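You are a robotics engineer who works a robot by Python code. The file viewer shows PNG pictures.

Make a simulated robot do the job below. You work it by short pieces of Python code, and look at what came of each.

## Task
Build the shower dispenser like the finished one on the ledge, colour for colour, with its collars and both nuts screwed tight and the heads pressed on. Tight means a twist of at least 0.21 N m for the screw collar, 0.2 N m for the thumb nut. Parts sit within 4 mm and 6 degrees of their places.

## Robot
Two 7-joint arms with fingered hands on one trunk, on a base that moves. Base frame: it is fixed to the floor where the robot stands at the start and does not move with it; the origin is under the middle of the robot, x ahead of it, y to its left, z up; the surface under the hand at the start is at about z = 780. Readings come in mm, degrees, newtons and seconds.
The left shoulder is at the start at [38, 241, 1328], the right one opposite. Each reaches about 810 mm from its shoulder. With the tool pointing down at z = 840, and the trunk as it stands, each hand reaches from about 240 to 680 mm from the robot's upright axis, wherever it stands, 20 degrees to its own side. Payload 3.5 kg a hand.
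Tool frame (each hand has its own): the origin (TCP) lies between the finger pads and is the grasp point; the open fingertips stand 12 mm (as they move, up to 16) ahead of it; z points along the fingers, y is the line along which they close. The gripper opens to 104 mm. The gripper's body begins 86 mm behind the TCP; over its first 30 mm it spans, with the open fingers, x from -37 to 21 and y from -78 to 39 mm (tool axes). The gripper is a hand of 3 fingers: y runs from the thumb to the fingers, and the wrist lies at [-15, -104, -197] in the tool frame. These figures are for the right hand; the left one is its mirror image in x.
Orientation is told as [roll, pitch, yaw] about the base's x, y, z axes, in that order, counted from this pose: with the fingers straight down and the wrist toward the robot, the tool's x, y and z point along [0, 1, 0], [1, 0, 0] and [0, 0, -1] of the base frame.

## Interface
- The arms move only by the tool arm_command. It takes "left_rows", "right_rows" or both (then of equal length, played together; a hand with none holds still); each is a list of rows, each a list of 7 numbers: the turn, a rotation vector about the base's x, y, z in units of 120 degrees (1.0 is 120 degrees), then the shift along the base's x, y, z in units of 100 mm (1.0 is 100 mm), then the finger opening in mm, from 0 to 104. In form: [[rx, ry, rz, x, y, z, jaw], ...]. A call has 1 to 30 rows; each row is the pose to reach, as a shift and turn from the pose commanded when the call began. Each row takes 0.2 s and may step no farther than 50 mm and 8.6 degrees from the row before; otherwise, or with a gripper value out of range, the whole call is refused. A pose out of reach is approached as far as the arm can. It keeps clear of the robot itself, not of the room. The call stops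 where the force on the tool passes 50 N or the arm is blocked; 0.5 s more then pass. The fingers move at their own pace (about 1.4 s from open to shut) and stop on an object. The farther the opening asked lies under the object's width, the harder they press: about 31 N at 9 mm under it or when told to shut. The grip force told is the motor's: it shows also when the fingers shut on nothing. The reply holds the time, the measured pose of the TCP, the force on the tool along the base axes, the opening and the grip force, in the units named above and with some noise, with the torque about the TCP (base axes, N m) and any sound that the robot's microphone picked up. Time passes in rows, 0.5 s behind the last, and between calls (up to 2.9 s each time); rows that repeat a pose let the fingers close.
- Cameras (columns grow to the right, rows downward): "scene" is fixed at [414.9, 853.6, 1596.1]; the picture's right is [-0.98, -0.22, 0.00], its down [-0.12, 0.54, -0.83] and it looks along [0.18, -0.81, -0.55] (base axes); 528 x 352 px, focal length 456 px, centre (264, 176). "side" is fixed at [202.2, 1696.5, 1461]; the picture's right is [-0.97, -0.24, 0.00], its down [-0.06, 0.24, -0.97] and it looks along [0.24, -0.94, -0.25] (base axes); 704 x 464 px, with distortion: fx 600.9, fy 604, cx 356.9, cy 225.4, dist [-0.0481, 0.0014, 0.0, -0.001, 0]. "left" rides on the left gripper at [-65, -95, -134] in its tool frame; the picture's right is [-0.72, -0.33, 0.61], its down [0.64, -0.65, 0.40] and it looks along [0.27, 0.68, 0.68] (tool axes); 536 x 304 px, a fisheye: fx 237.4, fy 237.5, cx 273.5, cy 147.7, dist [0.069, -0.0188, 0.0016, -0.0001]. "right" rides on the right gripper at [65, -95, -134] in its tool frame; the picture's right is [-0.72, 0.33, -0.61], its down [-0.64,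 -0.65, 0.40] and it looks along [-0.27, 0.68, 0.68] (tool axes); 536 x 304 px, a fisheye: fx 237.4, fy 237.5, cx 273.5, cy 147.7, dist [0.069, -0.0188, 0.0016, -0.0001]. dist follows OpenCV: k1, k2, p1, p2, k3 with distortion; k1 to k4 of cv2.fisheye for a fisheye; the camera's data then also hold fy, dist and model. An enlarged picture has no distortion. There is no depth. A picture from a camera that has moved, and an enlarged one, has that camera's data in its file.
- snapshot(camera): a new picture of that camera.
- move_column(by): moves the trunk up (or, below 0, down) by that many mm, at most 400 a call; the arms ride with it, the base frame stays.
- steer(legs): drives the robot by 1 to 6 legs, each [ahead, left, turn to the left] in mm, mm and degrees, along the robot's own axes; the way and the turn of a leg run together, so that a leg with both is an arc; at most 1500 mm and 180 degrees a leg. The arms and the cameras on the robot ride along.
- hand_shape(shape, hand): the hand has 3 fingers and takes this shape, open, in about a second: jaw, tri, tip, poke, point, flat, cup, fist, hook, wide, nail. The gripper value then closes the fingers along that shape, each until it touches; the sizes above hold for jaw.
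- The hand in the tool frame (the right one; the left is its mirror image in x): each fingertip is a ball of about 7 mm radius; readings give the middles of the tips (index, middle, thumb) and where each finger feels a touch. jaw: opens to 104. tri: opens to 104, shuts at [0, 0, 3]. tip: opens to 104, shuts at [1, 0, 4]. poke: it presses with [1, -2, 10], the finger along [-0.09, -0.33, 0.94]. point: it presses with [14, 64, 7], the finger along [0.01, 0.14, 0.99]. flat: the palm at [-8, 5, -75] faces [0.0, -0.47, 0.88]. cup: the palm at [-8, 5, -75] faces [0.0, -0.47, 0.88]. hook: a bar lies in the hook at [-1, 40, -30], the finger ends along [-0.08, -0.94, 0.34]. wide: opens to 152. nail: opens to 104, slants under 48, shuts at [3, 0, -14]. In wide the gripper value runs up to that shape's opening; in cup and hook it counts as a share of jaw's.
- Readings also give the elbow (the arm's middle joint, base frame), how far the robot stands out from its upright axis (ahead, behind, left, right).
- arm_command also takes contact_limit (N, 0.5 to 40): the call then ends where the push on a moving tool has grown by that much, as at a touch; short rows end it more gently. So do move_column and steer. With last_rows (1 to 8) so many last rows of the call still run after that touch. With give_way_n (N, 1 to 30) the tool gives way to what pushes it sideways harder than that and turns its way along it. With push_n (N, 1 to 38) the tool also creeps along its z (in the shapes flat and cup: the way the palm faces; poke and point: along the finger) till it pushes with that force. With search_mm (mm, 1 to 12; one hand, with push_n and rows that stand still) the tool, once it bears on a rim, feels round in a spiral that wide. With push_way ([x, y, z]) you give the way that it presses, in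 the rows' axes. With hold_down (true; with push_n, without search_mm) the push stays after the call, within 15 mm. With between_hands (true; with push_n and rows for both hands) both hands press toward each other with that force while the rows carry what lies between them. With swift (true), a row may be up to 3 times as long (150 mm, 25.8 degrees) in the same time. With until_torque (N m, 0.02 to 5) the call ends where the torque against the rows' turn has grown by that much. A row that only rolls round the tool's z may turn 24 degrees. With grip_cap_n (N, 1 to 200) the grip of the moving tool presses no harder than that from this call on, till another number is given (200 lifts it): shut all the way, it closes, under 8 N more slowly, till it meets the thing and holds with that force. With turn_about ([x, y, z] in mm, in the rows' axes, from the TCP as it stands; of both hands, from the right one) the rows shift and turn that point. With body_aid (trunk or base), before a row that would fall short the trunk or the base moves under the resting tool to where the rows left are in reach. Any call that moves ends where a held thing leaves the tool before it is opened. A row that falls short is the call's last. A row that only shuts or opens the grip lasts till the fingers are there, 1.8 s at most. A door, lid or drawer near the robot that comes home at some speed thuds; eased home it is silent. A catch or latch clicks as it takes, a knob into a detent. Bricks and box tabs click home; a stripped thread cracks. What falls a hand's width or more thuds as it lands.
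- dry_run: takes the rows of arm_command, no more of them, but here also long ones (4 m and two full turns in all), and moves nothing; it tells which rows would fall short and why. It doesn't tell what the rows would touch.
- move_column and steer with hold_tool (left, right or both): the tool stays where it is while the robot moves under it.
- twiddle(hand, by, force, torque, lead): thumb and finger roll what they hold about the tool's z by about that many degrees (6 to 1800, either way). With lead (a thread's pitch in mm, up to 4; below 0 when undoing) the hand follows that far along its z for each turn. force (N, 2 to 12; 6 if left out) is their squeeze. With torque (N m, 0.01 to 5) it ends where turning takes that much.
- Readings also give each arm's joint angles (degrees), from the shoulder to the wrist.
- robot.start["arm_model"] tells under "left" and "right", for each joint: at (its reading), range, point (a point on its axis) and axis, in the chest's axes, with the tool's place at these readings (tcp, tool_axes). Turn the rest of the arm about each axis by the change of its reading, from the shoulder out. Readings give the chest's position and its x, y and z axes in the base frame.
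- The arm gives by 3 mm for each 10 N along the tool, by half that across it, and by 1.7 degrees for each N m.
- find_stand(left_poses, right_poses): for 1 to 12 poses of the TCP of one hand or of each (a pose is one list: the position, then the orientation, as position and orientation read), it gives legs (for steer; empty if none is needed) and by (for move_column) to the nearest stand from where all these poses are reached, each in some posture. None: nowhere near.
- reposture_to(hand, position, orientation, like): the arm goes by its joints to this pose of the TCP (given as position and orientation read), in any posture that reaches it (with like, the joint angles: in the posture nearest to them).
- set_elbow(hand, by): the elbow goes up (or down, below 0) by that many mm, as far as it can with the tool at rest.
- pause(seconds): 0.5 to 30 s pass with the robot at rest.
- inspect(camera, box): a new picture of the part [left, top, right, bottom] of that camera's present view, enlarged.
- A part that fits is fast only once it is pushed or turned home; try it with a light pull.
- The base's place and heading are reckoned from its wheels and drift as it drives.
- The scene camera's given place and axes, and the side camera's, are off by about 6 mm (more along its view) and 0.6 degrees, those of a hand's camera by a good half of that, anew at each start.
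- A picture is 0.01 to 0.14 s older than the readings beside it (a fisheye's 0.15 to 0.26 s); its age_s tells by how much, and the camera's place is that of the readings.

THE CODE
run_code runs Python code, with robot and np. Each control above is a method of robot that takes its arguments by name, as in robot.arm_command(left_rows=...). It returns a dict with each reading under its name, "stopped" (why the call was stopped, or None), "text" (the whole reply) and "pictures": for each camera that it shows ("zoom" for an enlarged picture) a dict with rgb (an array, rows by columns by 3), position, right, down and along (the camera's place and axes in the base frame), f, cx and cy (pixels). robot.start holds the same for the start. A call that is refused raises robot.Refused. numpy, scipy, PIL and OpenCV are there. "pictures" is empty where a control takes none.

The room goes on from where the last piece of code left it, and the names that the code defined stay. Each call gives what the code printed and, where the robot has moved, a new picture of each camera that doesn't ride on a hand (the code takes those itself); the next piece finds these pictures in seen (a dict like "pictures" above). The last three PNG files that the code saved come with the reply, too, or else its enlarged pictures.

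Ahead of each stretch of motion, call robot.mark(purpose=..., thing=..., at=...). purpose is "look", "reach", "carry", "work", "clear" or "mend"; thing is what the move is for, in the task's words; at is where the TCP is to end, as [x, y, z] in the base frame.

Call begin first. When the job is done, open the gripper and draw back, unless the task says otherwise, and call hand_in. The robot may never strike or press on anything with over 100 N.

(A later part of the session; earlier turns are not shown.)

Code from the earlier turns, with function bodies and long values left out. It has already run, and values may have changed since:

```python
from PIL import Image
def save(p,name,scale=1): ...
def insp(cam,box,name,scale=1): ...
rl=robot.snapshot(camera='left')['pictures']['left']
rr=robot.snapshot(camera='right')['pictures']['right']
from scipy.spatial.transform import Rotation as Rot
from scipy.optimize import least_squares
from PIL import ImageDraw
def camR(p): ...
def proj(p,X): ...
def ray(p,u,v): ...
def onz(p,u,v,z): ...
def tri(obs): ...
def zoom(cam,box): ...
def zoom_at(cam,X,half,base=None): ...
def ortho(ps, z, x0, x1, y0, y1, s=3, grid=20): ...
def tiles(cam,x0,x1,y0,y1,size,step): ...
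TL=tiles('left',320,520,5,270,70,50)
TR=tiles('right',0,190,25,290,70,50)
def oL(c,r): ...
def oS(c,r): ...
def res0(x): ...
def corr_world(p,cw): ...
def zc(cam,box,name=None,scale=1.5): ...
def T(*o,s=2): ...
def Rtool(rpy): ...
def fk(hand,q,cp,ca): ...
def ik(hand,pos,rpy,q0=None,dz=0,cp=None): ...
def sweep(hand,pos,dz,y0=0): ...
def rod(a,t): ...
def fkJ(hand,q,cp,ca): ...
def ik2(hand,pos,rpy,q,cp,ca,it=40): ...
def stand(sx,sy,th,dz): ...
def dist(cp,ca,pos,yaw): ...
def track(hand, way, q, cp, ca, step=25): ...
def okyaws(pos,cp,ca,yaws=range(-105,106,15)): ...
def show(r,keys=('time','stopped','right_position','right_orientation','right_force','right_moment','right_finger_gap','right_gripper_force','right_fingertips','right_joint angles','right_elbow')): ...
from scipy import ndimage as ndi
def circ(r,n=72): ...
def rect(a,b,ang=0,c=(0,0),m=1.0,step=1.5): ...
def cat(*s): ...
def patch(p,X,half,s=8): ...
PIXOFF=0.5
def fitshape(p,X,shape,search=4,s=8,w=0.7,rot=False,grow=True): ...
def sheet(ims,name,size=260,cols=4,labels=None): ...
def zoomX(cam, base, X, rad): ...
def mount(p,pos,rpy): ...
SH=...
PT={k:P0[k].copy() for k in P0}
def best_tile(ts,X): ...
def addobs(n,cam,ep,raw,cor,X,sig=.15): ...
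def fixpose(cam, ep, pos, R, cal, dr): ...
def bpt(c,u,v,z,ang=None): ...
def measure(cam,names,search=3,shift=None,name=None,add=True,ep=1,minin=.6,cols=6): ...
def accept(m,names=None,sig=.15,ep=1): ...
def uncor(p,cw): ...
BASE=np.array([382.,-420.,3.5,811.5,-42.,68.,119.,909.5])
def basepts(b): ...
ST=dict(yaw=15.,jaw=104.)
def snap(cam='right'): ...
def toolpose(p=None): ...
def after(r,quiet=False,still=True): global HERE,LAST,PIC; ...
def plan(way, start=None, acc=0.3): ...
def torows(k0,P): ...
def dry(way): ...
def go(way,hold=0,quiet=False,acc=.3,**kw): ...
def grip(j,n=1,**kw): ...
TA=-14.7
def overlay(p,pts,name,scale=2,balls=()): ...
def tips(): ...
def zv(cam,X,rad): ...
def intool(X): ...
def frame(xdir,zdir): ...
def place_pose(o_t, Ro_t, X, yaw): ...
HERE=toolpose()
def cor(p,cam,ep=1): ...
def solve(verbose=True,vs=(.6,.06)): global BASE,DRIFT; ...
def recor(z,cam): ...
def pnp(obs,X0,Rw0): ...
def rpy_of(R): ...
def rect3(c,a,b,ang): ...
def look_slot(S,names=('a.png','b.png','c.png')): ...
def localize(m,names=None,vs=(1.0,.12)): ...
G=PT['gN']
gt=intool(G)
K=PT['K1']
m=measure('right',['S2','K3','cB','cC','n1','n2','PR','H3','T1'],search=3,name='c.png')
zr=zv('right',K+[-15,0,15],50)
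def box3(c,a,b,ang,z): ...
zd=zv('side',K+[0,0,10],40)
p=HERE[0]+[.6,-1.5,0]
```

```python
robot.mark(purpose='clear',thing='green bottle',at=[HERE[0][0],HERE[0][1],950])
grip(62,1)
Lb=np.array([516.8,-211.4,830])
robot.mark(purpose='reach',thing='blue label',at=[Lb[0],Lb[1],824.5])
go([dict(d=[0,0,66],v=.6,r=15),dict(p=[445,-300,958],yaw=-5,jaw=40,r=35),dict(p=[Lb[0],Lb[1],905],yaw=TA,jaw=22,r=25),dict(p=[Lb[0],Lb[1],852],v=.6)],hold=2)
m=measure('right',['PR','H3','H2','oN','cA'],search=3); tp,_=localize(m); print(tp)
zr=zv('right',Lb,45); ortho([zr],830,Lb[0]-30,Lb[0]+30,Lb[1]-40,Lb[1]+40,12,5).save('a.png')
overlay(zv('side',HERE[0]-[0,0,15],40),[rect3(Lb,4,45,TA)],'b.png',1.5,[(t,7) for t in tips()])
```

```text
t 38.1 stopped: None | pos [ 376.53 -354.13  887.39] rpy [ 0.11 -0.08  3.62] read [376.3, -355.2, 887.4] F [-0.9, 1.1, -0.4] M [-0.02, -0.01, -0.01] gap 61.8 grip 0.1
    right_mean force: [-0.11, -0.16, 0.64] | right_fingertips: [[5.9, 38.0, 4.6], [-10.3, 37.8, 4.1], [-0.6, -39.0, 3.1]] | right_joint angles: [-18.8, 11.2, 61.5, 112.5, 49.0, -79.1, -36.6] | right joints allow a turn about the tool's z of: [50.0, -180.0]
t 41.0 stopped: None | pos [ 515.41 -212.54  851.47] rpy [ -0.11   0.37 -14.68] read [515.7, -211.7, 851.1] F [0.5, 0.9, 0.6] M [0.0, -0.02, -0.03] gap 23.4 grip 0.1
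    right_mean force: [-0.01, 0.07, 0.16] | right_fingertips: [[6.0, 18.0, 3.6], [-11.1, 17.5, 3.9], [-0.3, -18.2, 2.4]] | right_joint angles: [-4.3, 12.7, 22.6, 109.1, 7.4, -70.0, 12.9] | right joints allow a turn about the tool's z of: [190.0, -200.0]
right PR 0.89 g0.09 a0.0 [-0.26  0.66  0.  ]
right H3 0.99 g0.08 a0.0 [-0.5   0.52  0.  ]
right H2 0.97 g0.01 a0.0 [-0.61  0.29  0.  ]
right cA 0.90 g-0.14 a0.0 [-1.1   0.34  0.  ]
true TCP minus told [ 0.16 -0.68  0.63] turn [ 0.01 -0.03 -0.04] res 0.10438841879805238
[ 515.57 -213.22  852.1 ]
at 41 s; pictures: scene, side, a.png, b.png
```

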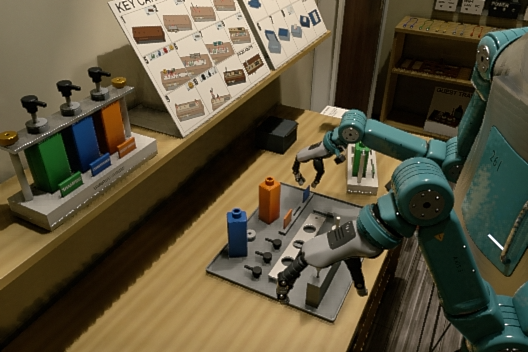

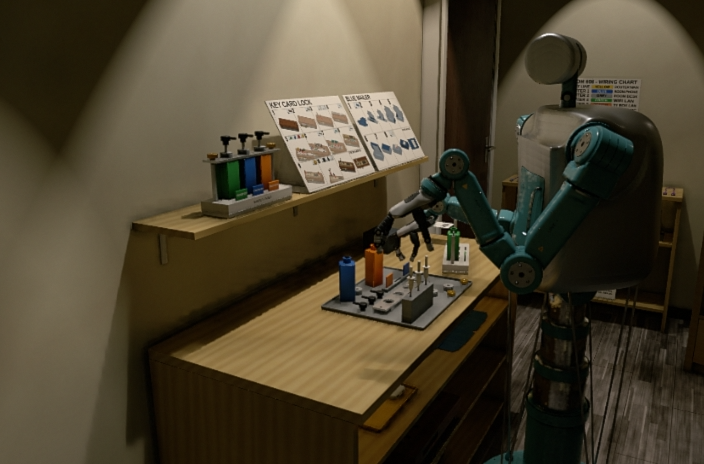

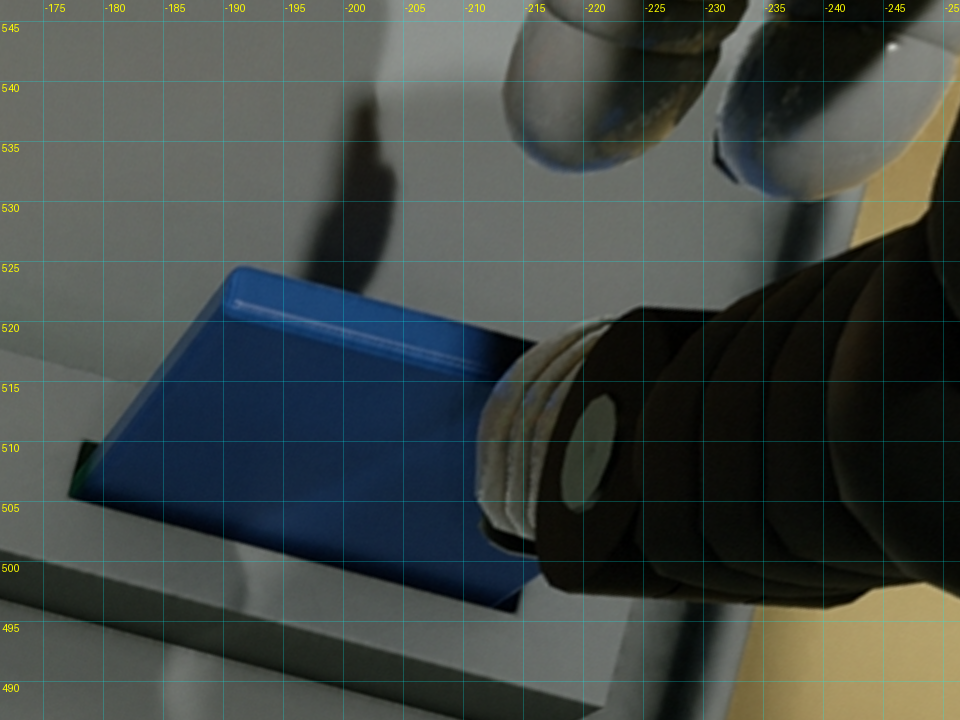

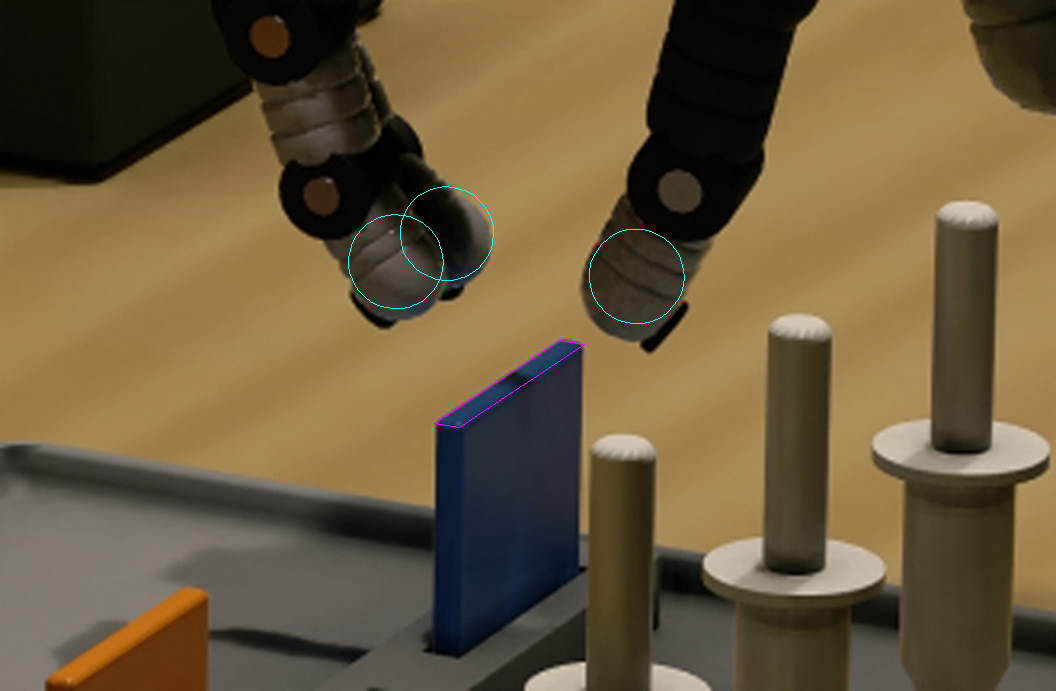

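```python
p=HERE[0]+(Lb-tp)+[.5,0,0]
go([dict(p=[p[0],p[1],840],yaw=TA,v=.3),dict(p=[p[0],p[1],824.3],v=.25)],quiet=True)
grip(0,2)
S=PT['S2']; robot.mark(purpose='carry',thing='blue label',at=[S[0],S[1],831])
o_t=np.array([-.5,-2.8,42.]); Ro=frame([1,.06,0],[0,-.05,1])
p,rpy=place_pose(o_t,Ro,S+[0,0,9],BASE[2]-180); print(p,rpy)
way=[dict(d=[0,0,28],v=.3,r=6),dict(p=[505,-235,915],yaw=-25,r=25),dict(p=[460,-340,980],yaw=-65,r=40),dict(p=[385,-432,980],yaw=-125,r=30),dict(p=[p[0],p[1],940],rpy=[rpy[0],rpy[1],rpy[2]+8],r=15),dict(p=p,rpy=rpy,v=.55)]
k0,P=plan(way); t_=robot.dry_run(right_rows=torows(k0,P)[:30])['text']; print(len(P),t_)
if 'every row' in t_:
    go(way,hold=2)
    m=measure('right',['K2','K3','S3','T2'],search=3); localize(m)
    zr,zd,zs=look_slot(S)
```

```text
t 43.6 stopped: None | pos [ 516.93 -210.68  824.39] rpy [  0.2   -0.13 -14.78] read [516.8, -209.8, 825.7] F [1.9, -0.3, 0.5] M [0.01, -0.03, -0.01] gap 1.0 grip 30.6
    right_mean force: [0.27, 0.03, -0.03] | right_fingertips: [[5.6, 4.2, 3.8], [-11.2, 4.5, 2.8], [0.2, -7.2, 1.7]] | right_touch: [[6.0, 1.1, 4.5], [-11.0, 0.5, 2.9], [0.7, -3.8, 2.0]] | right_joint angles: [-4.5, 11.5, 21.8, 104.4, 6.4, -64.0, 12.9] | right joints allow a turn about the tool's z of: [50.0, -200.0]
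[ 335.46 -425.75  864.38] [   0.     -2.86 -173.24]
26 every row is in reach
right fingertips at the last pose, as now bent (base frame): [[333.0, -431.0, 861.0], [330.0, -415.0, 862.0], [344.0, -425.0, 862.0]]
t 49.4 stopped: None | pos [ 335.93 -426.82  864.99] rpy [   0.17   -2.93 -172.97] read [336.5, -426.2, 864.3] F [0.7, -0.3, 0.0] M [0.01, 0.01, -0.06] gap 0.0 grip 30.5
    right_mean force: [0.02, 0.48, 0.07] | right_fingertips: [[5.6, 4.2, 3.8], [-11.5, 6.0, 2.8], [0.4, -7.5, 1.6]] | right_touch: [[5.7, -0.1, 4.5], [-10.7, 1.0, 3.2], [0.8, -3.8, 1.7]] | right_joint angles: [44.3, 11.2, 85.7, 76.7, -78.9, -98.6, 99.1] | right joints allow a turn about the tool's z of: [90.0, -330.0]
right K2 0.81 g0.01 a0.2 [0.35 1.04 0.  ]
right K3 1.00 g0.06 a0.2 [0.59 1.07 0.  ]
right S3 1.00 g0.07 a0.3 [0.55 0.85 0.  ]
right T2 0.95 g-0.31 a-0.0 [0.48 0.87 0.  ]
true TCP minus told [-0.45 -0.89 -0.11] turn [-0.05  0.04 -0.07] res 0.08128440719758069
at 49 s; pictures: scene, side, a.png, b.png, c.png
```

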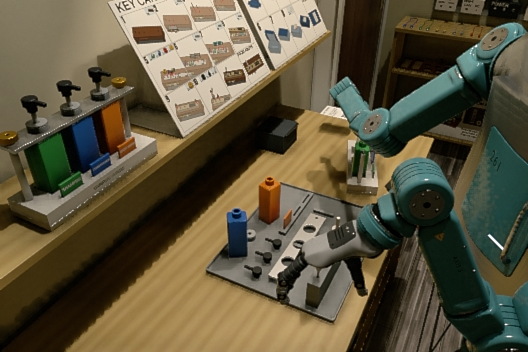

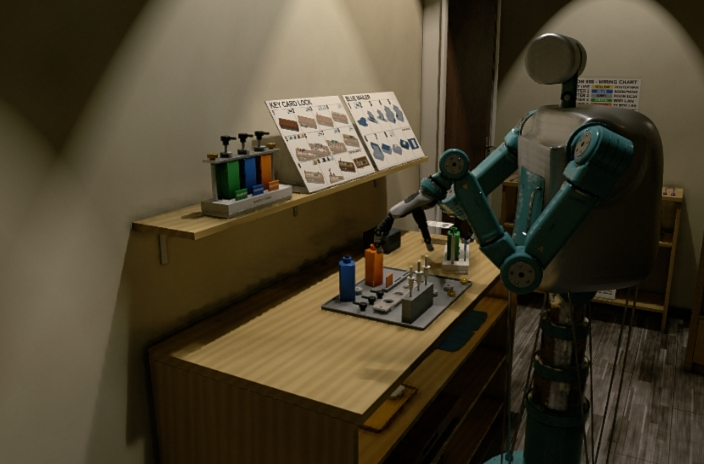

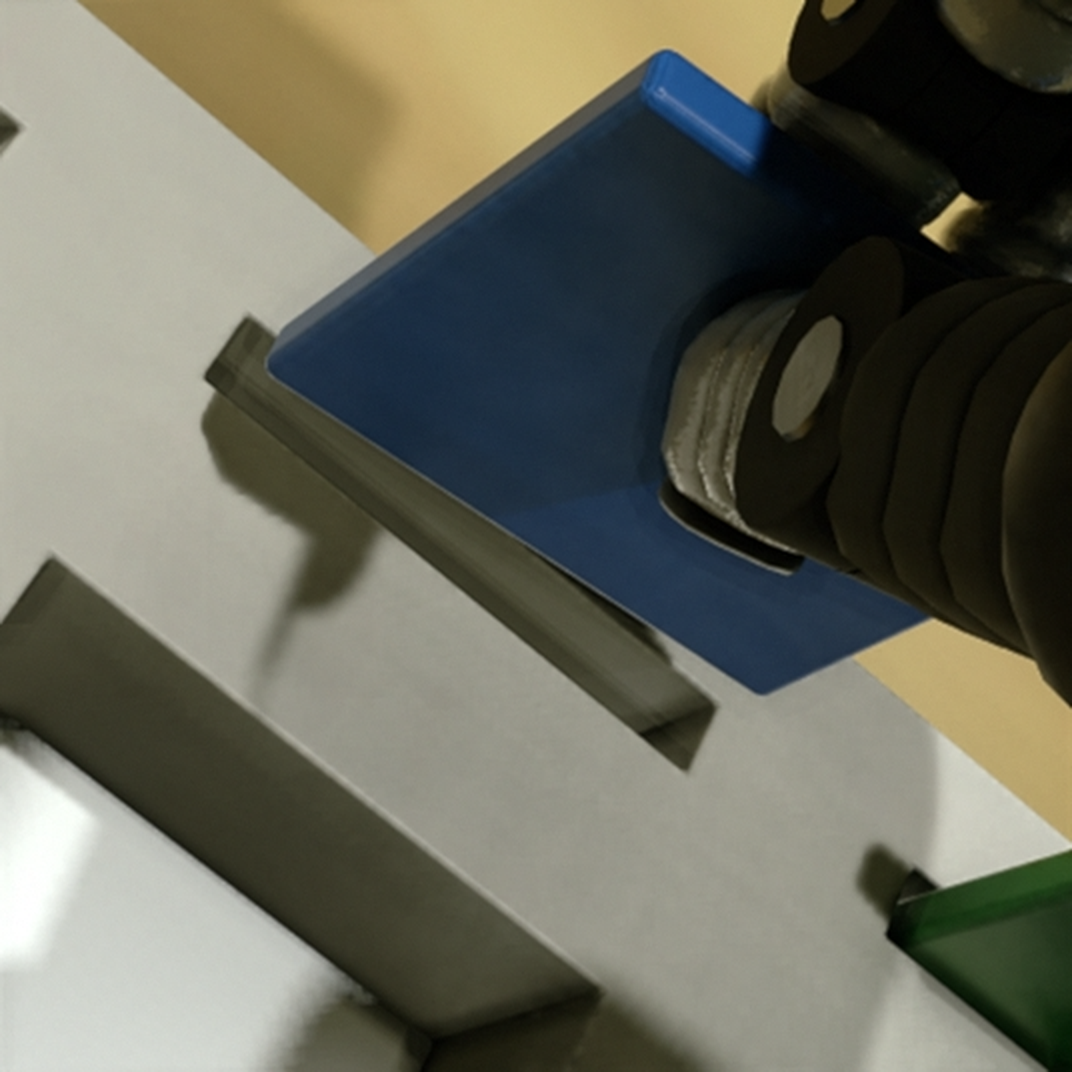

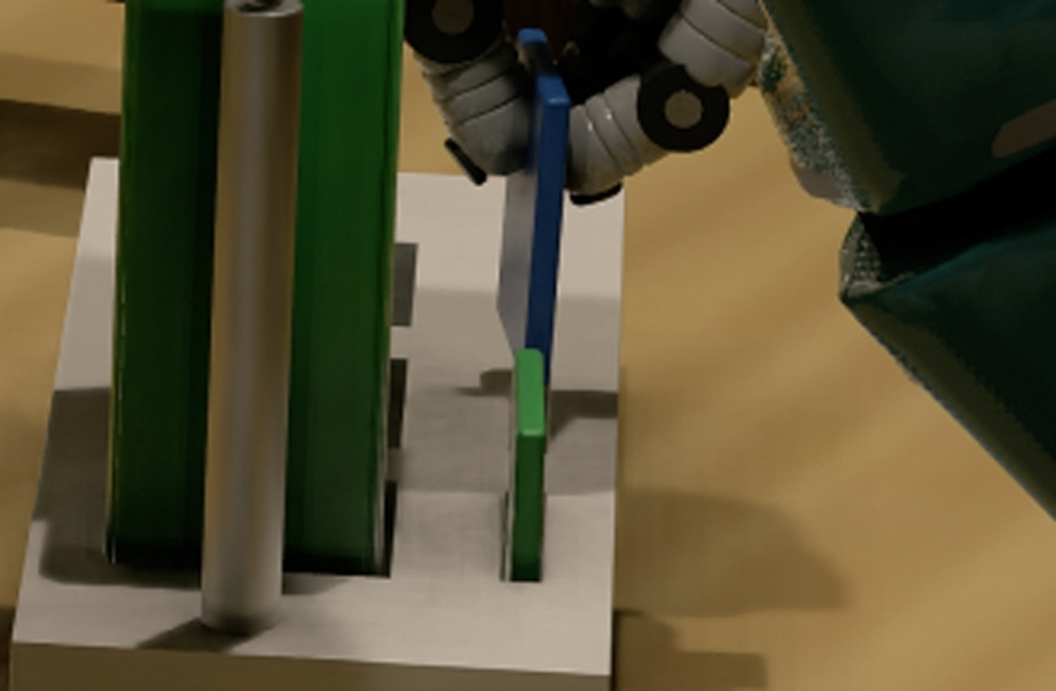

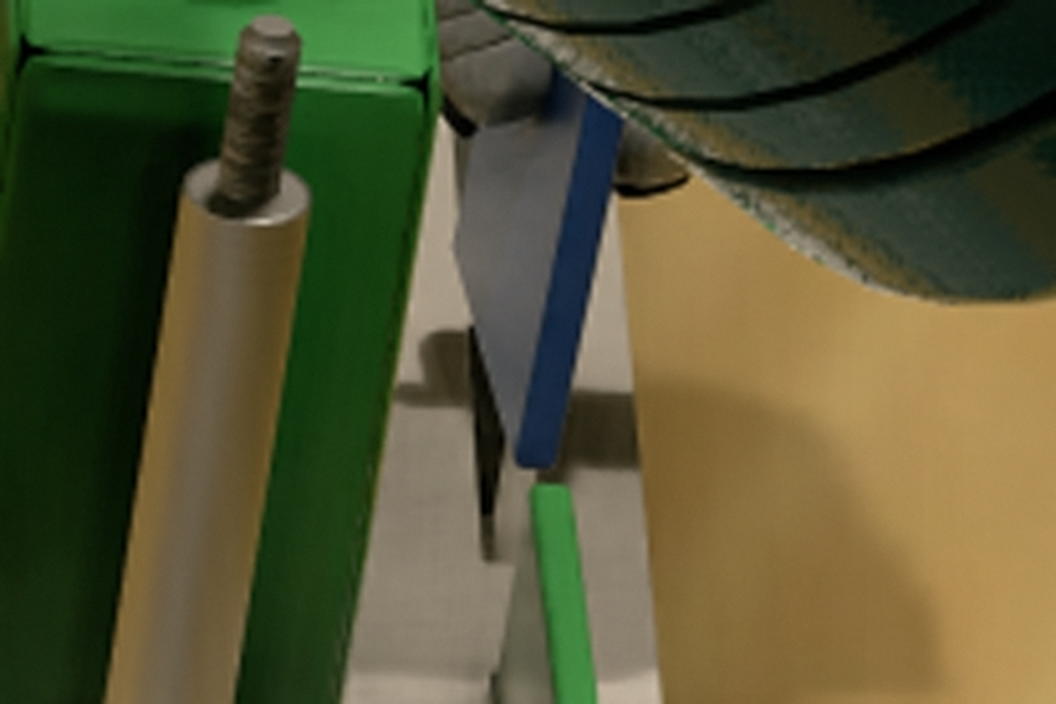

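```python
import itertools
def boxsil(p,X,R,lo,hi,r,step=1.5):
    lo=np.array(lo,float)+r; hi=np.array(hi,float)-r; c=(np.asarray(p['position'])-X)@R; out=[]
    for ax in range(3):
        o=[k for k in range(3) if k!=ax]
        for s in itertools.product((0,1),(0,1)):
            sg=[2*t-1 for t in s]; v=[(hi if t else lo)[k] for k,t in zip(o,s)]
            fr=[(c[k]-vv)*g>0 for k,vv,g in zip(o,v,sg)]
            if fr[0]==fr[1]: continue
            for t in np.linspace(lo[ax]+.5,hi[ax]-.5,max(2,int((hi[ax]-lo[ax])/step))):
                q=np.zeros(3); q[ax]=t; q[o]=v; e=np.eye(3)[ax]; n=np.cross(q-c,e); n/=np.linalg.norm(n)
                if n[o]@sg<0: n=-n
                out.append(np.r_[q+r*n,n])
    return np.array(out)
def fitmodel(pics,X,R,sil,ws=(1.5,1.,.6,.5),name=None,keep=None,rotsig=30,sigs=None):
    ims=[ndi.gaussian_filter(np.sqrt(np.asarray(p['rgb'],np.float32)+8),(1,1,0)) for p in pics]; X=np.array(X,float); sigs=sigs or [1]*len(pics)
    for w in ws:
        data=[]
        for i,(p,im) in enumerate(zip(pics,ims)):
            S=sil(p,X,R); Pw=X+S[:,:3]@R.T; Nw=S[:,3:]@R.T; ts=np.arange(-w-.3,w+.31,.05)
            uv=proj(p,Pw[:,None]+Nw[:,None]*ts[None,:,None])-PIXOFF; H,W=im.shape[:2]
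            ok=((uv[...,0]>1)&(uv[...,0]<W-2)&(uv[...,1]>1)&(uv[...,1]<H-2)).all(1)
            if keep: ok&=keep(i,S[:,:3],Pw)
            pr=np.stack([ndi.map_coordinates(im[...,k],[uv[...,1],uv[...,0]],order=1,mode='nearest') for k in range(3)],-1)
            g=np.linalg.norm(ndi.gaussian_filter1d(pr,2,axis=1,order=1),axis=-1)[:,6:-6]; t2=ts[6:-6]; b=g.argmax(1); a=g.max(1)
            ok&=(b>0)&(b<len(t2)-1)&(a>.04)
            gw=np.clip(g-.7*a[:,None],0,None)*(np.abs(t2[None]-t2[b][:,None])<.5); off=(gw*t2).sum(1)/(gw.sum(1)+1e-9)
            data.append((S[ok,:3],Nw[ok],(Pw+Nw*off[:,None])[ok]))
        def f(x,split=False):
            Q=Rot.from_rotvec(np.radians(x[3:])).as_matrix()@R; r=[((X+x[:3]+m@Q.T-E)*N).sum(1)/s for (m,N,E),s in zip(data,sigs)]
            return r if split else np.concatenate(r+[x[:3]/30,x[3:]/rotsig])
        s=least_squares(f,np.zeros(6),loss='cauchy',f_scale=.2); rs=f(s.x,True); X=X+s.x[:3]; R=Rot.from_rotvec(np.radians(s.x[3:])).as_matrix()@R
    print('inliers',[(int((np.abs(r)<.3).sum()),len(r)) for r in rs])
    if name:
        out=[]
        for p,(m,N,E),r in zip(pics,data,rs):
            k=540/p['rgb'].shape[0]; im=Image.fromarray(np.asarray(p['rgb']).astype(np.uint8)); im=im.resize((int(im.width*k),540),Image.LANCZOS); d=ImageDraw.Draw(im)
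            for (u,v),e in zip(proj(p,X+m@R.T)*k,r): d.ellipse([u-1,v-1,u+1,v+1],fill=(0,255,255) if abs(e)<.3 else (255,0,0))
            a=np.array(im); c=(a.shape[1]-540)//2; out.append(a[:,c:c+540])
        Image.fromarray(np.hstack(out)).save(name)
    return X,R
labsil=lambda p,X,R: boxsil(p,X,R,[-22.5,-2,-48],[22.5,2,0],.9)
w,h=22.2,47.6
Xl,Rl=pnp([(zr,267/2,368/2,[w,-1.7,0]),(zr,764/2,696/2,[-w,-1.7,0]),(zr,645/2,95/2,[w,-1.7,-h]),(zd,555/1.5,100/1.5,[-w,0,-h]),(zd,531/1.5,30/1.5,[w,0,-h]),(zs,534/2,468/2,[-w,0,0])],S,HERE[2])
print(Xl,rpy_of(Rl))
Xl,Rl=fitmodel([zr,zd,zs],Xl,Rl,labsil,name='a.png'); print(Xl,rpy_of(Rl),'slot',S,BASE[2]-180)
```

```text
res [0.23 0.4  0.01 0.24 0.22 0.49]
[ 337.21 -425.67  823.29] [  -1.11    0.93 -171.05]
inliers [(66, 77), (99, 102), (63, 73)]
[ 337.93 -426.06  823.27] [  -0.61    2.15 -170.15] slot [ 336.09 -425.17  813.29] -176.66512549339885
at 49 s; pictures: a.png
```

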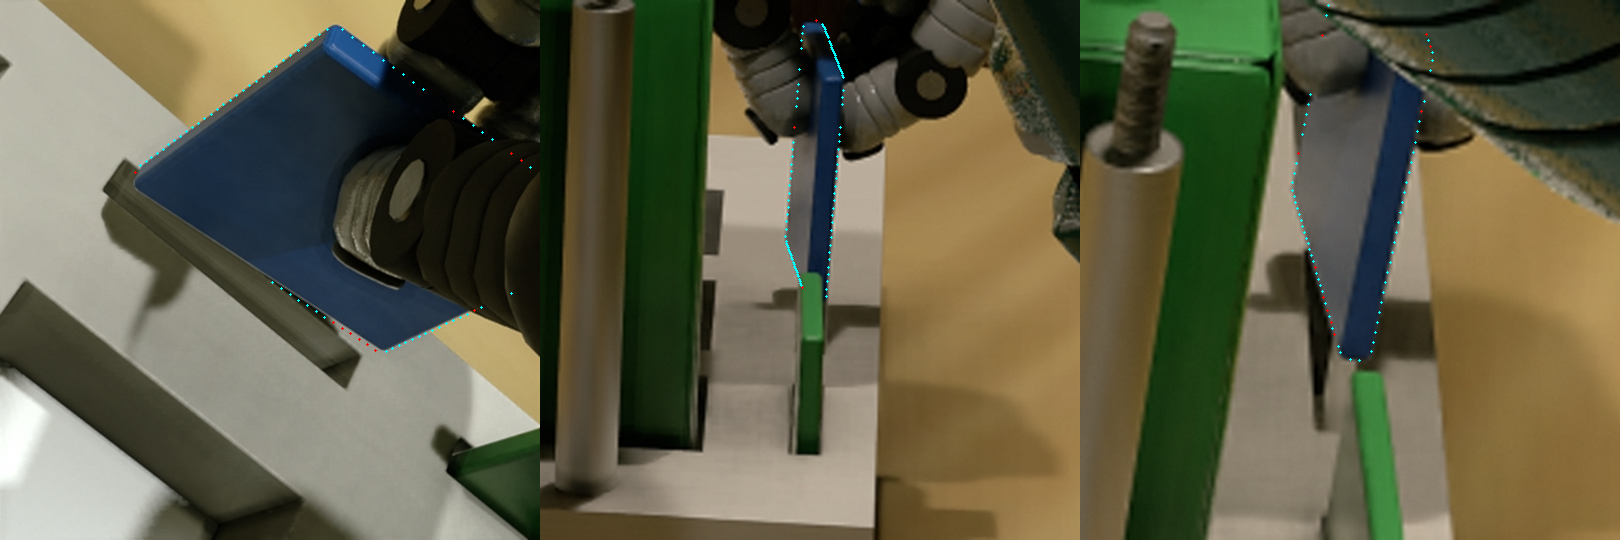

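```python
for wd,ht,th in((45,48,4),(44,48,4),(44,47,4),(44.4,47.5,4),(44,46,4)):
    sil=lambda p,X,R: boxsil(p,X,R,[-wd/2,-th/2,-ht],[wd/2,th/2,0],.9)
    X_,R_=fitmodel([zr,zd,zs],Xl,Rl,sil,ws=(1.5,1.2,1.,.8,.6),name='a.png' if (wd,ht)==(44,48) else None); print(wd,ht,X_,rpy_of(R_))
```

```text
inliers [(67, 95), (97, 107), (53, 74)]
45 48 [ 337.91 -426.06  823.37] [  -0.6     2.13 -170.15]
inliers [(52, 82), (98, 107), (54, 74)]
44 48 [ 337.93 -426.32  823.22] [  -0.92    2.22 -170.08]
inliers [(50, 90), (91, 105), (47, 69)]
44 47 [ 338.1  -426.37  823.83] [  -0.71    2.66 -170.15]
inliers [(63, 91), (99, 108), (49, 73)]
44.4 47.5 [ 337.99 -426.18  823.53] [  -0.78    2.4  -170.17]
inliers [(73, 89), (73, 97), (46, 67)]
44 46 [ 338.56 -426.5   824.69] [  -0.26    3.47 -170.71]
at 49 s; pictures: a.png
```

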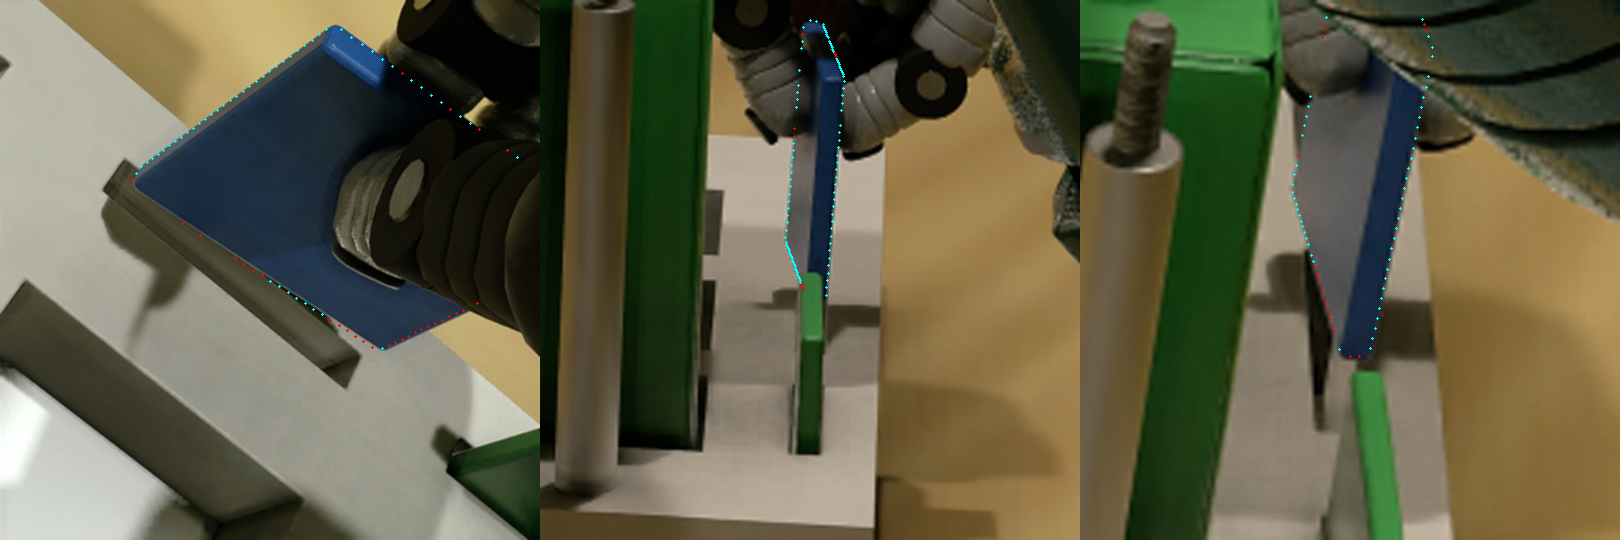

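```python
def label_to(Xl,Rl,S,dz):
    o=intool(Xl); Ro=HERE[2].T@Rl; p,rpy=place_pose(o,Ro,S+[0,0,dz],BASE[2]-180); return p,rpy
p,rpy=label_to(Xl,Rl,S,3); print(p,rpy)
go([dict(p=p,rpy=rpy,v=.3)],hold=2)
m=measure('right',['K2','K3','S3','T2'],search=3); localize(m)
X=S+[0,0,20]; zr,zd,zs=[zv(c,X,38) for c in('right','side','scene')]
Xl,Rl=fitmodel([zr,zd,zs],S+[0,0,3],Rtool([0,0,BASE[2]-180]),labsil,ws=(2,1.5,1.2,.8,.6),name='a.png'); print(Xl-S,rpy_of(Rl),BASE[2]-180)
overlay(zs,[rect3(S,6,47,BASE[2])],'b.png')
```

```text
[ 335.56 -425.16  858.06] [   0.9    -5.05 -179.54]
t 50.7 stopped: None | pos [ 335.53 -424.76  857.68] rpy [   0.5    -5.11 -179.55] read [335.6, -424.6, 857.5] F [0.1, 0.2, 0.5] M [0.0, 0.01, 0.03] gap 0.0 grip 31.3
    right_mean force: [0.06, -0.35, 0.16] | right_fingertips: [[5.6, 4.2, 3.8], [-11.5, 6.0, 2.8], [0.4, -7.5, 1.6]] | right_touch: [[6.0, 0.4, 4.7], [-10.8, 1.0, 3.9], [1.0, -4.6, 2.0]] | right_joint angles: [45.0, 14.1, 87.0, 69.9, -80.4, -101.2, 107.7] | right joints allow a turn about the tool's z of: [70.0, -340.0]
right K2 0.83 g0.06 a0.2 [-0.29  0.84  0.  ]
right K3 1.00 g0.06 a0.2 [-0.02  0.77  0.  ]
right S3 1.00 g0.06 a0.3 [-0.12  0.57  0.  ]
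right T2 0.93 g-0.24 a0.0 [-0.15  0.48  0.  ]
true TCP minus told [ 0.08 -0.64 -0.31] turn [-0.05  0.02 -0.07] res 0.0695324595958624
inliers [(86, 93), (77, 101), (88, 100)]
[0.45 0.97 2.71] [  -0.49   -0.13 -176.88] -176.66512549339885
at 51 s; pictures: scene, side, a.png, b.png
```

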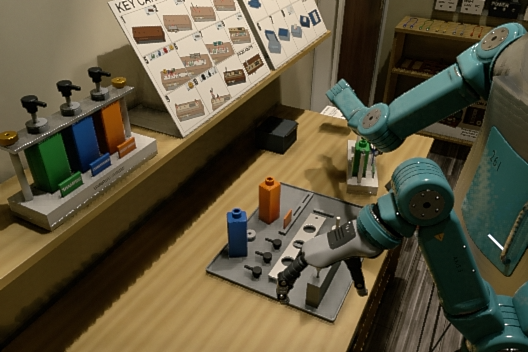

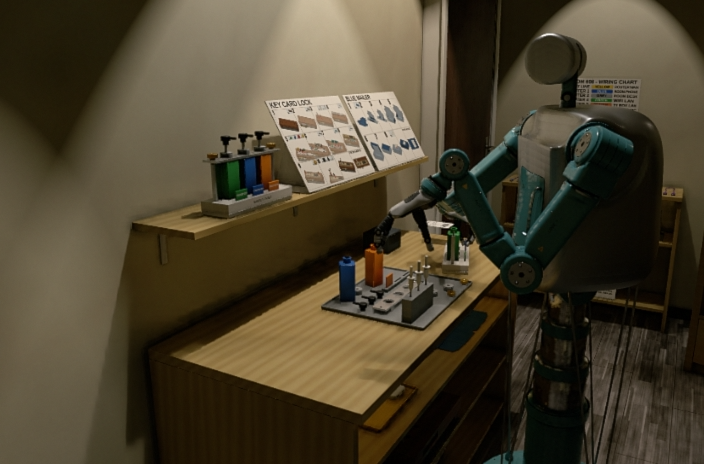

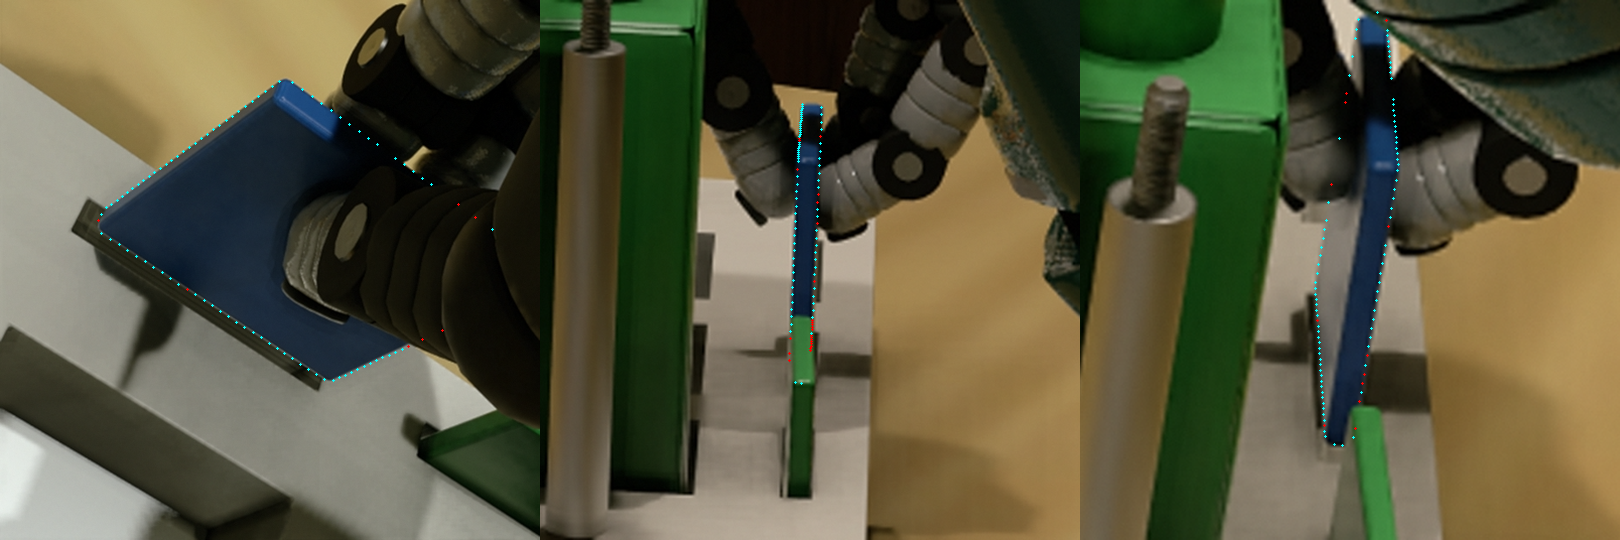

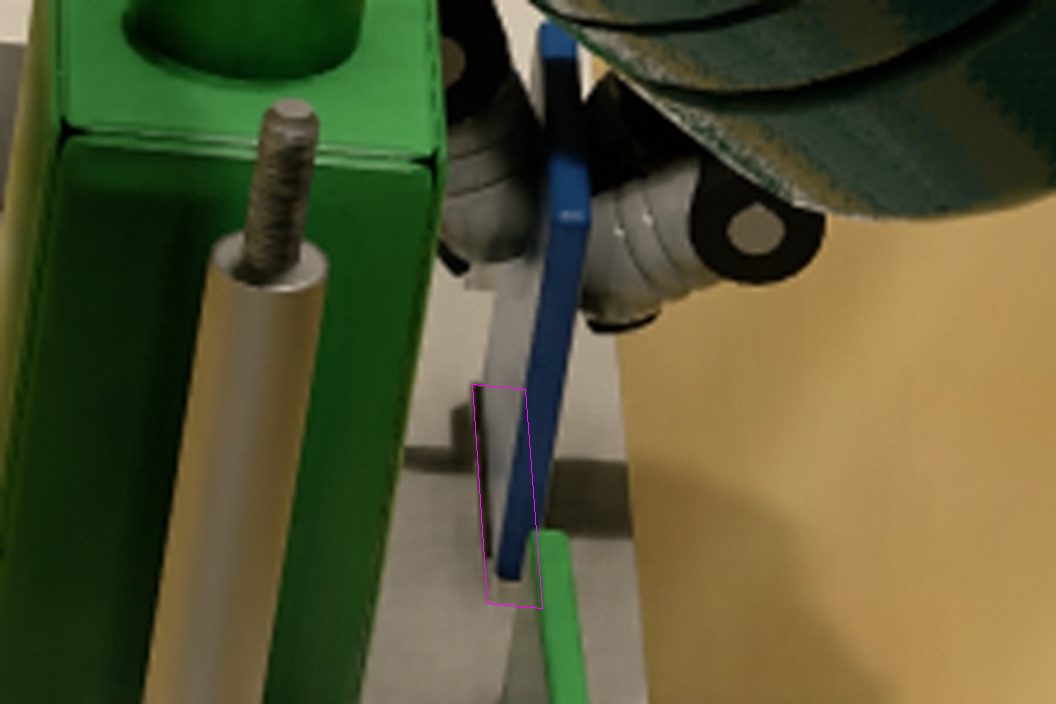

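```python
def insert(d,depth,lim=4,drpy=(0,0,0)):
    p=HERE[0]+[d[0],d[1],0]
    return go([dict(p=p+[0,0,-.5],rpy=HERE[1]+drpy,v=.03),dict(p=p+[0,0,-6],v=.06),dict(p=p+[0,0,-depth],v=.1)],contact_limit=lim)
zb=HERE[0][2]; insert([-.35,-.9],29,drpy=(0,0,.2)); print('went down',zb-HERE[0][2])
if zb-HERE[0][2]>24:
    robot.mark(purpose='clear',thing='blue label',at=[HERE[0][0],HERE[0][1],930])
    grip(14,1)
zd=zv('side',HERE[0]+[0,0,35],70); save(zd,'a.png',1.5)
zs=zv('scene',HERE[0]+[0,0,35],70); save(zs,'b.png',2)
```

```text
t 53.1 stopped: stopped in row 8 (right hand): the force on the tool changed by as much as was asked; the commanded pose now lies on the row's line, as far along as the tool got | pos [ 335.49 -425.39  831.83] rpy [   0.55   -5.14 -179.51] read [335.2, -424.2, 832.5] F [-0.1, 0.5, 0.7] M [-0.02, 0.01, 0.01] gap 0.0 grip 31.0
    right_fingertips: [[5.6, 4.2, 3.8], [-11.5, 6.0, 2.8], [0.4, -7.5, 1.6]] | right_touch: [[6.5, 0.3, 4.0], [-11.1, 0.9, 3.3], [0.3, -4.0, 1.6]] | right_joint angles: [43.4, 15.2, 88.4, 64.4, -78.6, -98.8, 111.9] | right joints allow a turn about the tool's z of: [70.0, -330.0] | stopped in row 8 (right hand): the force on the tool changed by as much as was asked; the commanded pose now lies on the row's line, as far along as the tool got
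went down 25.85236299630685
t 54.2 stopped: None | pos [ 335.42 -425.25  831.56] rpy [   0.49   -5.16 -179.5 ] read [335.3, -424.1, 832.2] F [0.3, -0.2, 0.6] M [0.0, -0.02, 0.01] gap 15.9 grip 0.1
    right_mean force: [0.06, -0.03, 0.81] | right_fingertips: [[6.3, 13.6, 3.6], [-11.6, 13.7, 3.8], [0.2, -15.8, 2.3]] | right_joint angles: [43.4, 15.2, 88.5, 64.3, -78.6, -98.8, 111.9] | right joints allow a turn about the tool's z of: [70.0, -330.0]
at 54 s; pictures: scene, side, a.png, b.png
```

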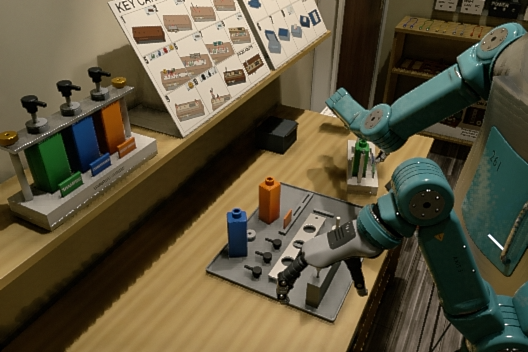

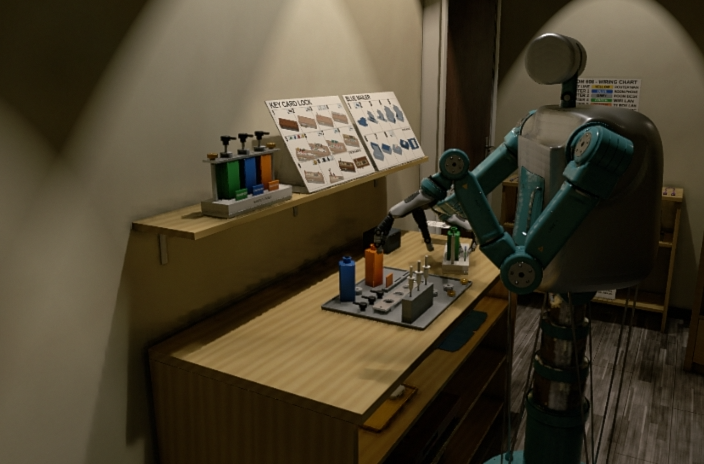

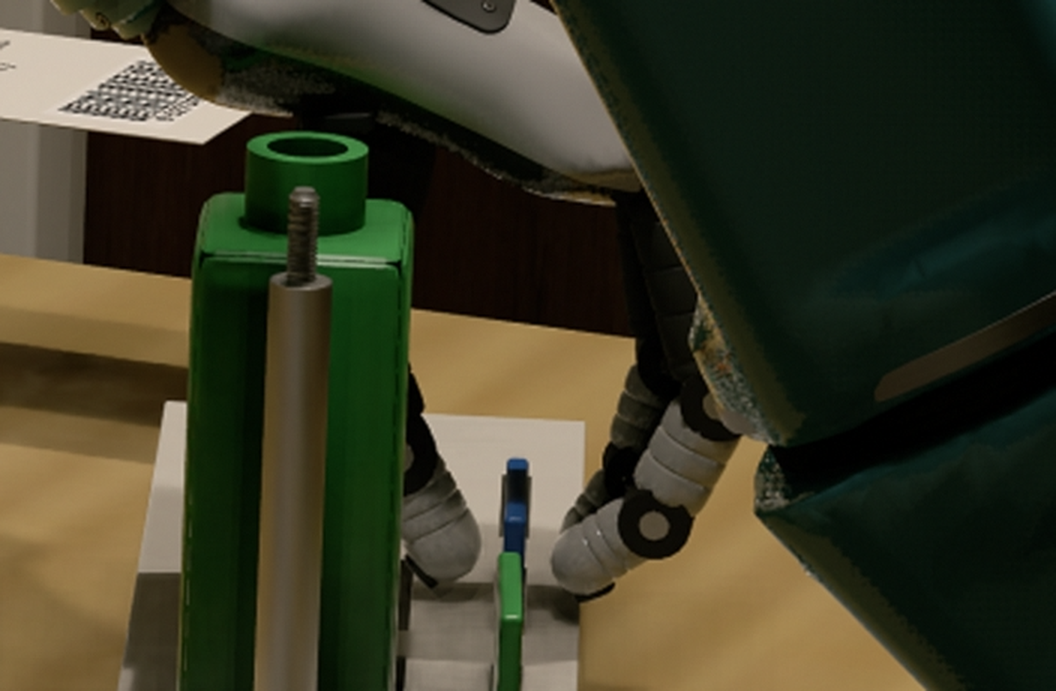

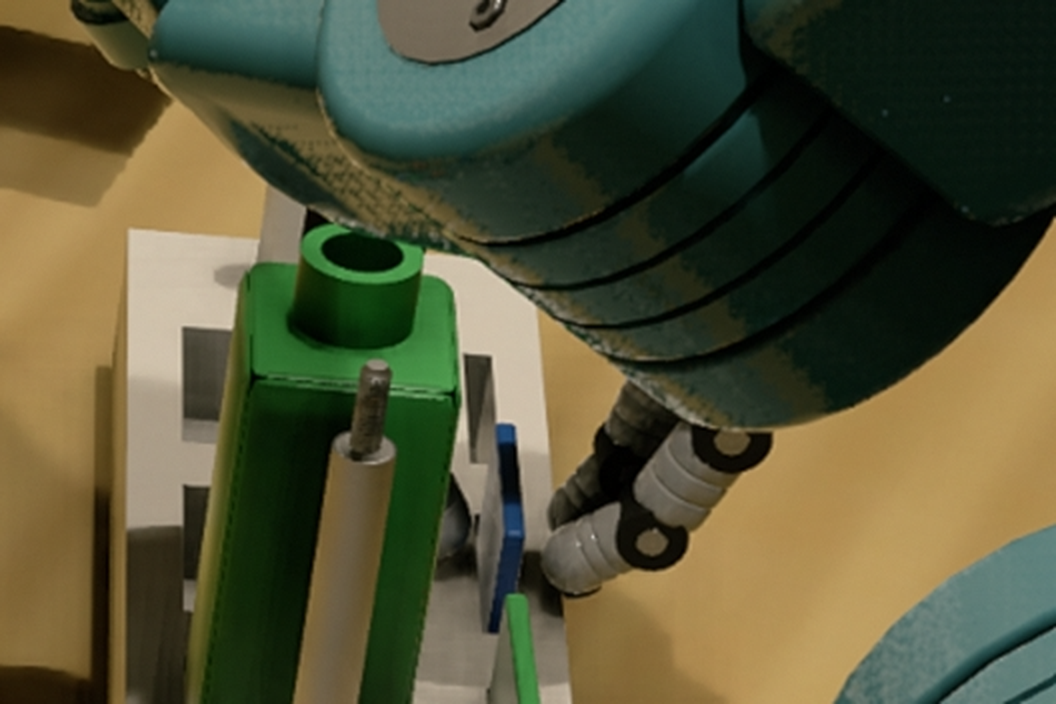

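```python
for nm,a,b in(('PIP',(712,410),(730,445)),('DIP',(655,524),(652,541))):
    X,r_=tri([(zd,a[0]/1.5,a[1]/1.5),(zs,b[0]/2,b[1]/2)]); print(nm,intool(X),r_)
TRc=[cor(p,'right',0) for p in [rr]+TR]; O=PT['oN']
ortho(TRc,O[2]-15.5,O[0]-40,O[0]+40,O[1]-40,O[1]+40,10,10).save('a.png')
B=PT['bN']; TLc=[cor(p,'left',0) for p in [rl]+TL]; ortho(TLc,B[2]-15.5,B[0]-40,B[0]+40,B[1]-40,B[1]+40,10,10).save('b.png')
print(O,B)
```

```text
PIP [-20.93  41.64 -27.54] [0.6 0.6]
DIP [-18.59  28.53  -3.  ] [0.1 0.1]
[ 605.55 -111.73  917.36] [655.13  37.43 917.31]
at 54 s; pictures: a.png, b.png
```

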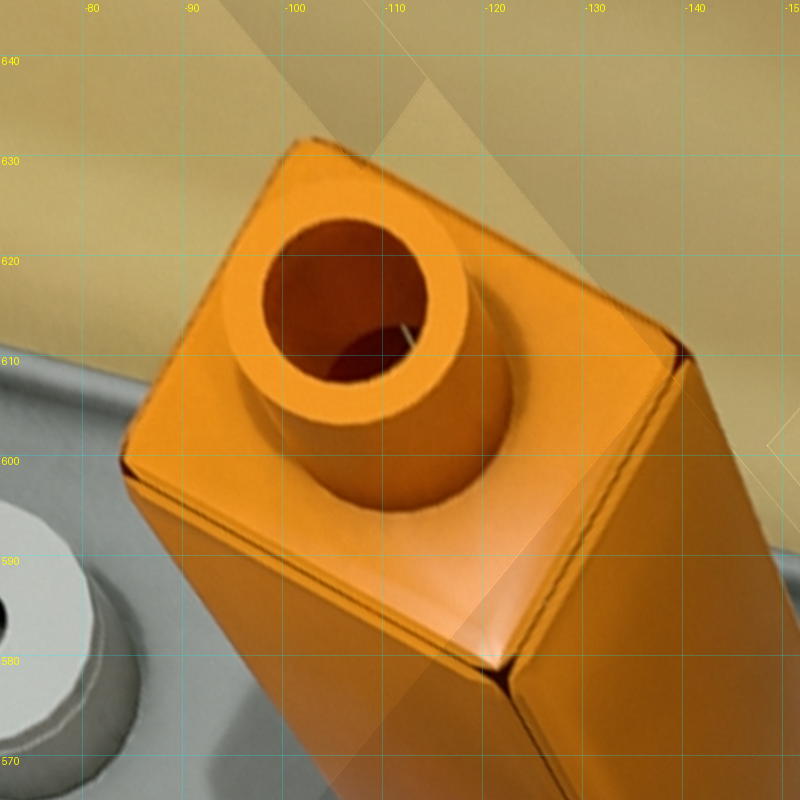

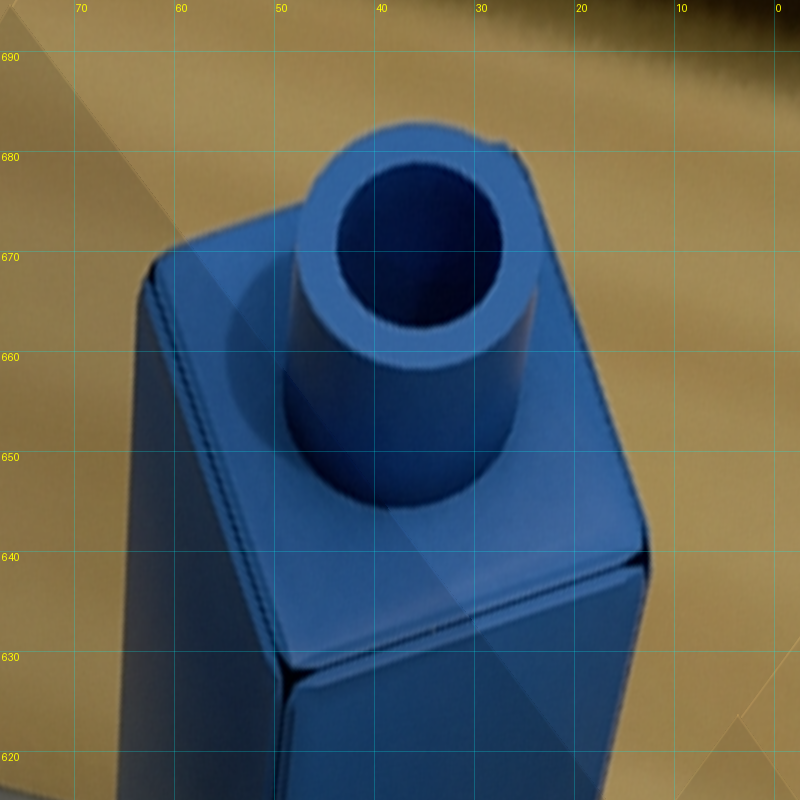

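```python
Lo=np.array([549.9,-85.5,830]); x,y=HERE[0][:2]
robot.mark(purpose='reach',thing='orange label',at=[Lo[0],Lo[1],824.5])
way=[dict(p=[x+1.5,y,860],v=.5,r=8),dict(p=[x+3,y-3,945],yaw=-168,r=20),dict(p=[400,-425,980],yaw=-120,r=30),dict(p=[490,-300,985],yaw=-60,jaw=60,r=50),dict(p=[535,-115,970],yaw=TA,jaw=100)]
k0,P=plan(way); t_=robot.dry_run(right_rows=torows(k0,P)[:30])['text']; print(len(P),t_)
if 'every row' in t_:
    go(way,quiet=True); after(robot.hand_shape(shape='tip',hand='right')); ST['jaw']=104.
    go([dict(p=[Lo[0]-3,Lo[1],935],jaw=18,r=10),dict(p=[Lo[0]-1,Lo[1],915])],hold=2)
    m=measure('right',['PR','H3','H2','H1','oN','cA'],search=3); tp,_=localize(m); print(tp)
    zd=zv('side',HERE[0]+[0,0,35],70); save(zd,'a.png',1.5)
    zs=zv('scene',HERE[0]+[0,0,35],70); save(zs,'b.png',2); save(PIC,'c.png',2)
```

```text
25 every row is in reach
right fingertips at the last pose, as now bent (base frame): [[550.0, -112.0, 966.0], [546.0, -128.0, 967.0], [519.0, -110.0, 968.0]]
t 60.6 stopped: None | pos [ 534.74 -116.07  969.15] rpy [  0.35   0.36 -15.02] read [535.7, -114.6, 969.8] F [-1.1, -0.1, 1.0] M [0.01, -0.02, -0.02] gap 95.2 grip 0.0
    right_fingertips: [[-0.3, 54.9, 2.5], [-8.4, -2.9, -42.7], [-0.2, -58.4, 1.4]] | right_joint angles: [10.4, 13.2, 8.1, 123.6, -1.7, -97.8, 23.3]
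t 63.6 stopped: None | pos [548.19 -83.68 914.21] rpy [  0.32   0.24 -14.96] read [548.8, -82.1, 915.0] F [0.7, 0.9, -0.1] M [-0.03, 0.0, 0.0] gap 16.2 grip 0.0
    right_mean force: [-0.33, 0.03, 0.06] | right_fingertips: [[2.0, 6.6, 1.2], [-8.9, -4.1, -49.0], [0.7, -8.0, 0.4]] | right_joint angles: [8.8, 12.9, 0.3, 114.4, -5.5, -87.5, 31.0] | right joints allow a turn about the tool's z of: [180.0, -230.0]
right PR 1.00 g0.07 a0.0 [-0.57  0.03  0.  ]
right H3 0.99 g0.09 a0.0 [-0.66  0.04  0.  ]
right H2 0.97 g-0.01 a0.0 [-0.6  -0.06  0.  ]
right H1 0.96 g0.07 a0.0 [-0.84 -0.1   0.  ]
right oN 0.31 g0.38 a0.0 [-3.08  1.65  0.  ]
right cA 0.88 g-0.13 a-0.0 [-0.86  0.15  0.  ]
true TCP minus told [0.5  0.   0.32] turn [ 0.01 -0.03 -0.05] res 0.09512490622663705
[548.69 -83.68 914.53]
at 64 s; pictures: scene, side, a.png, b.png, c.png
```

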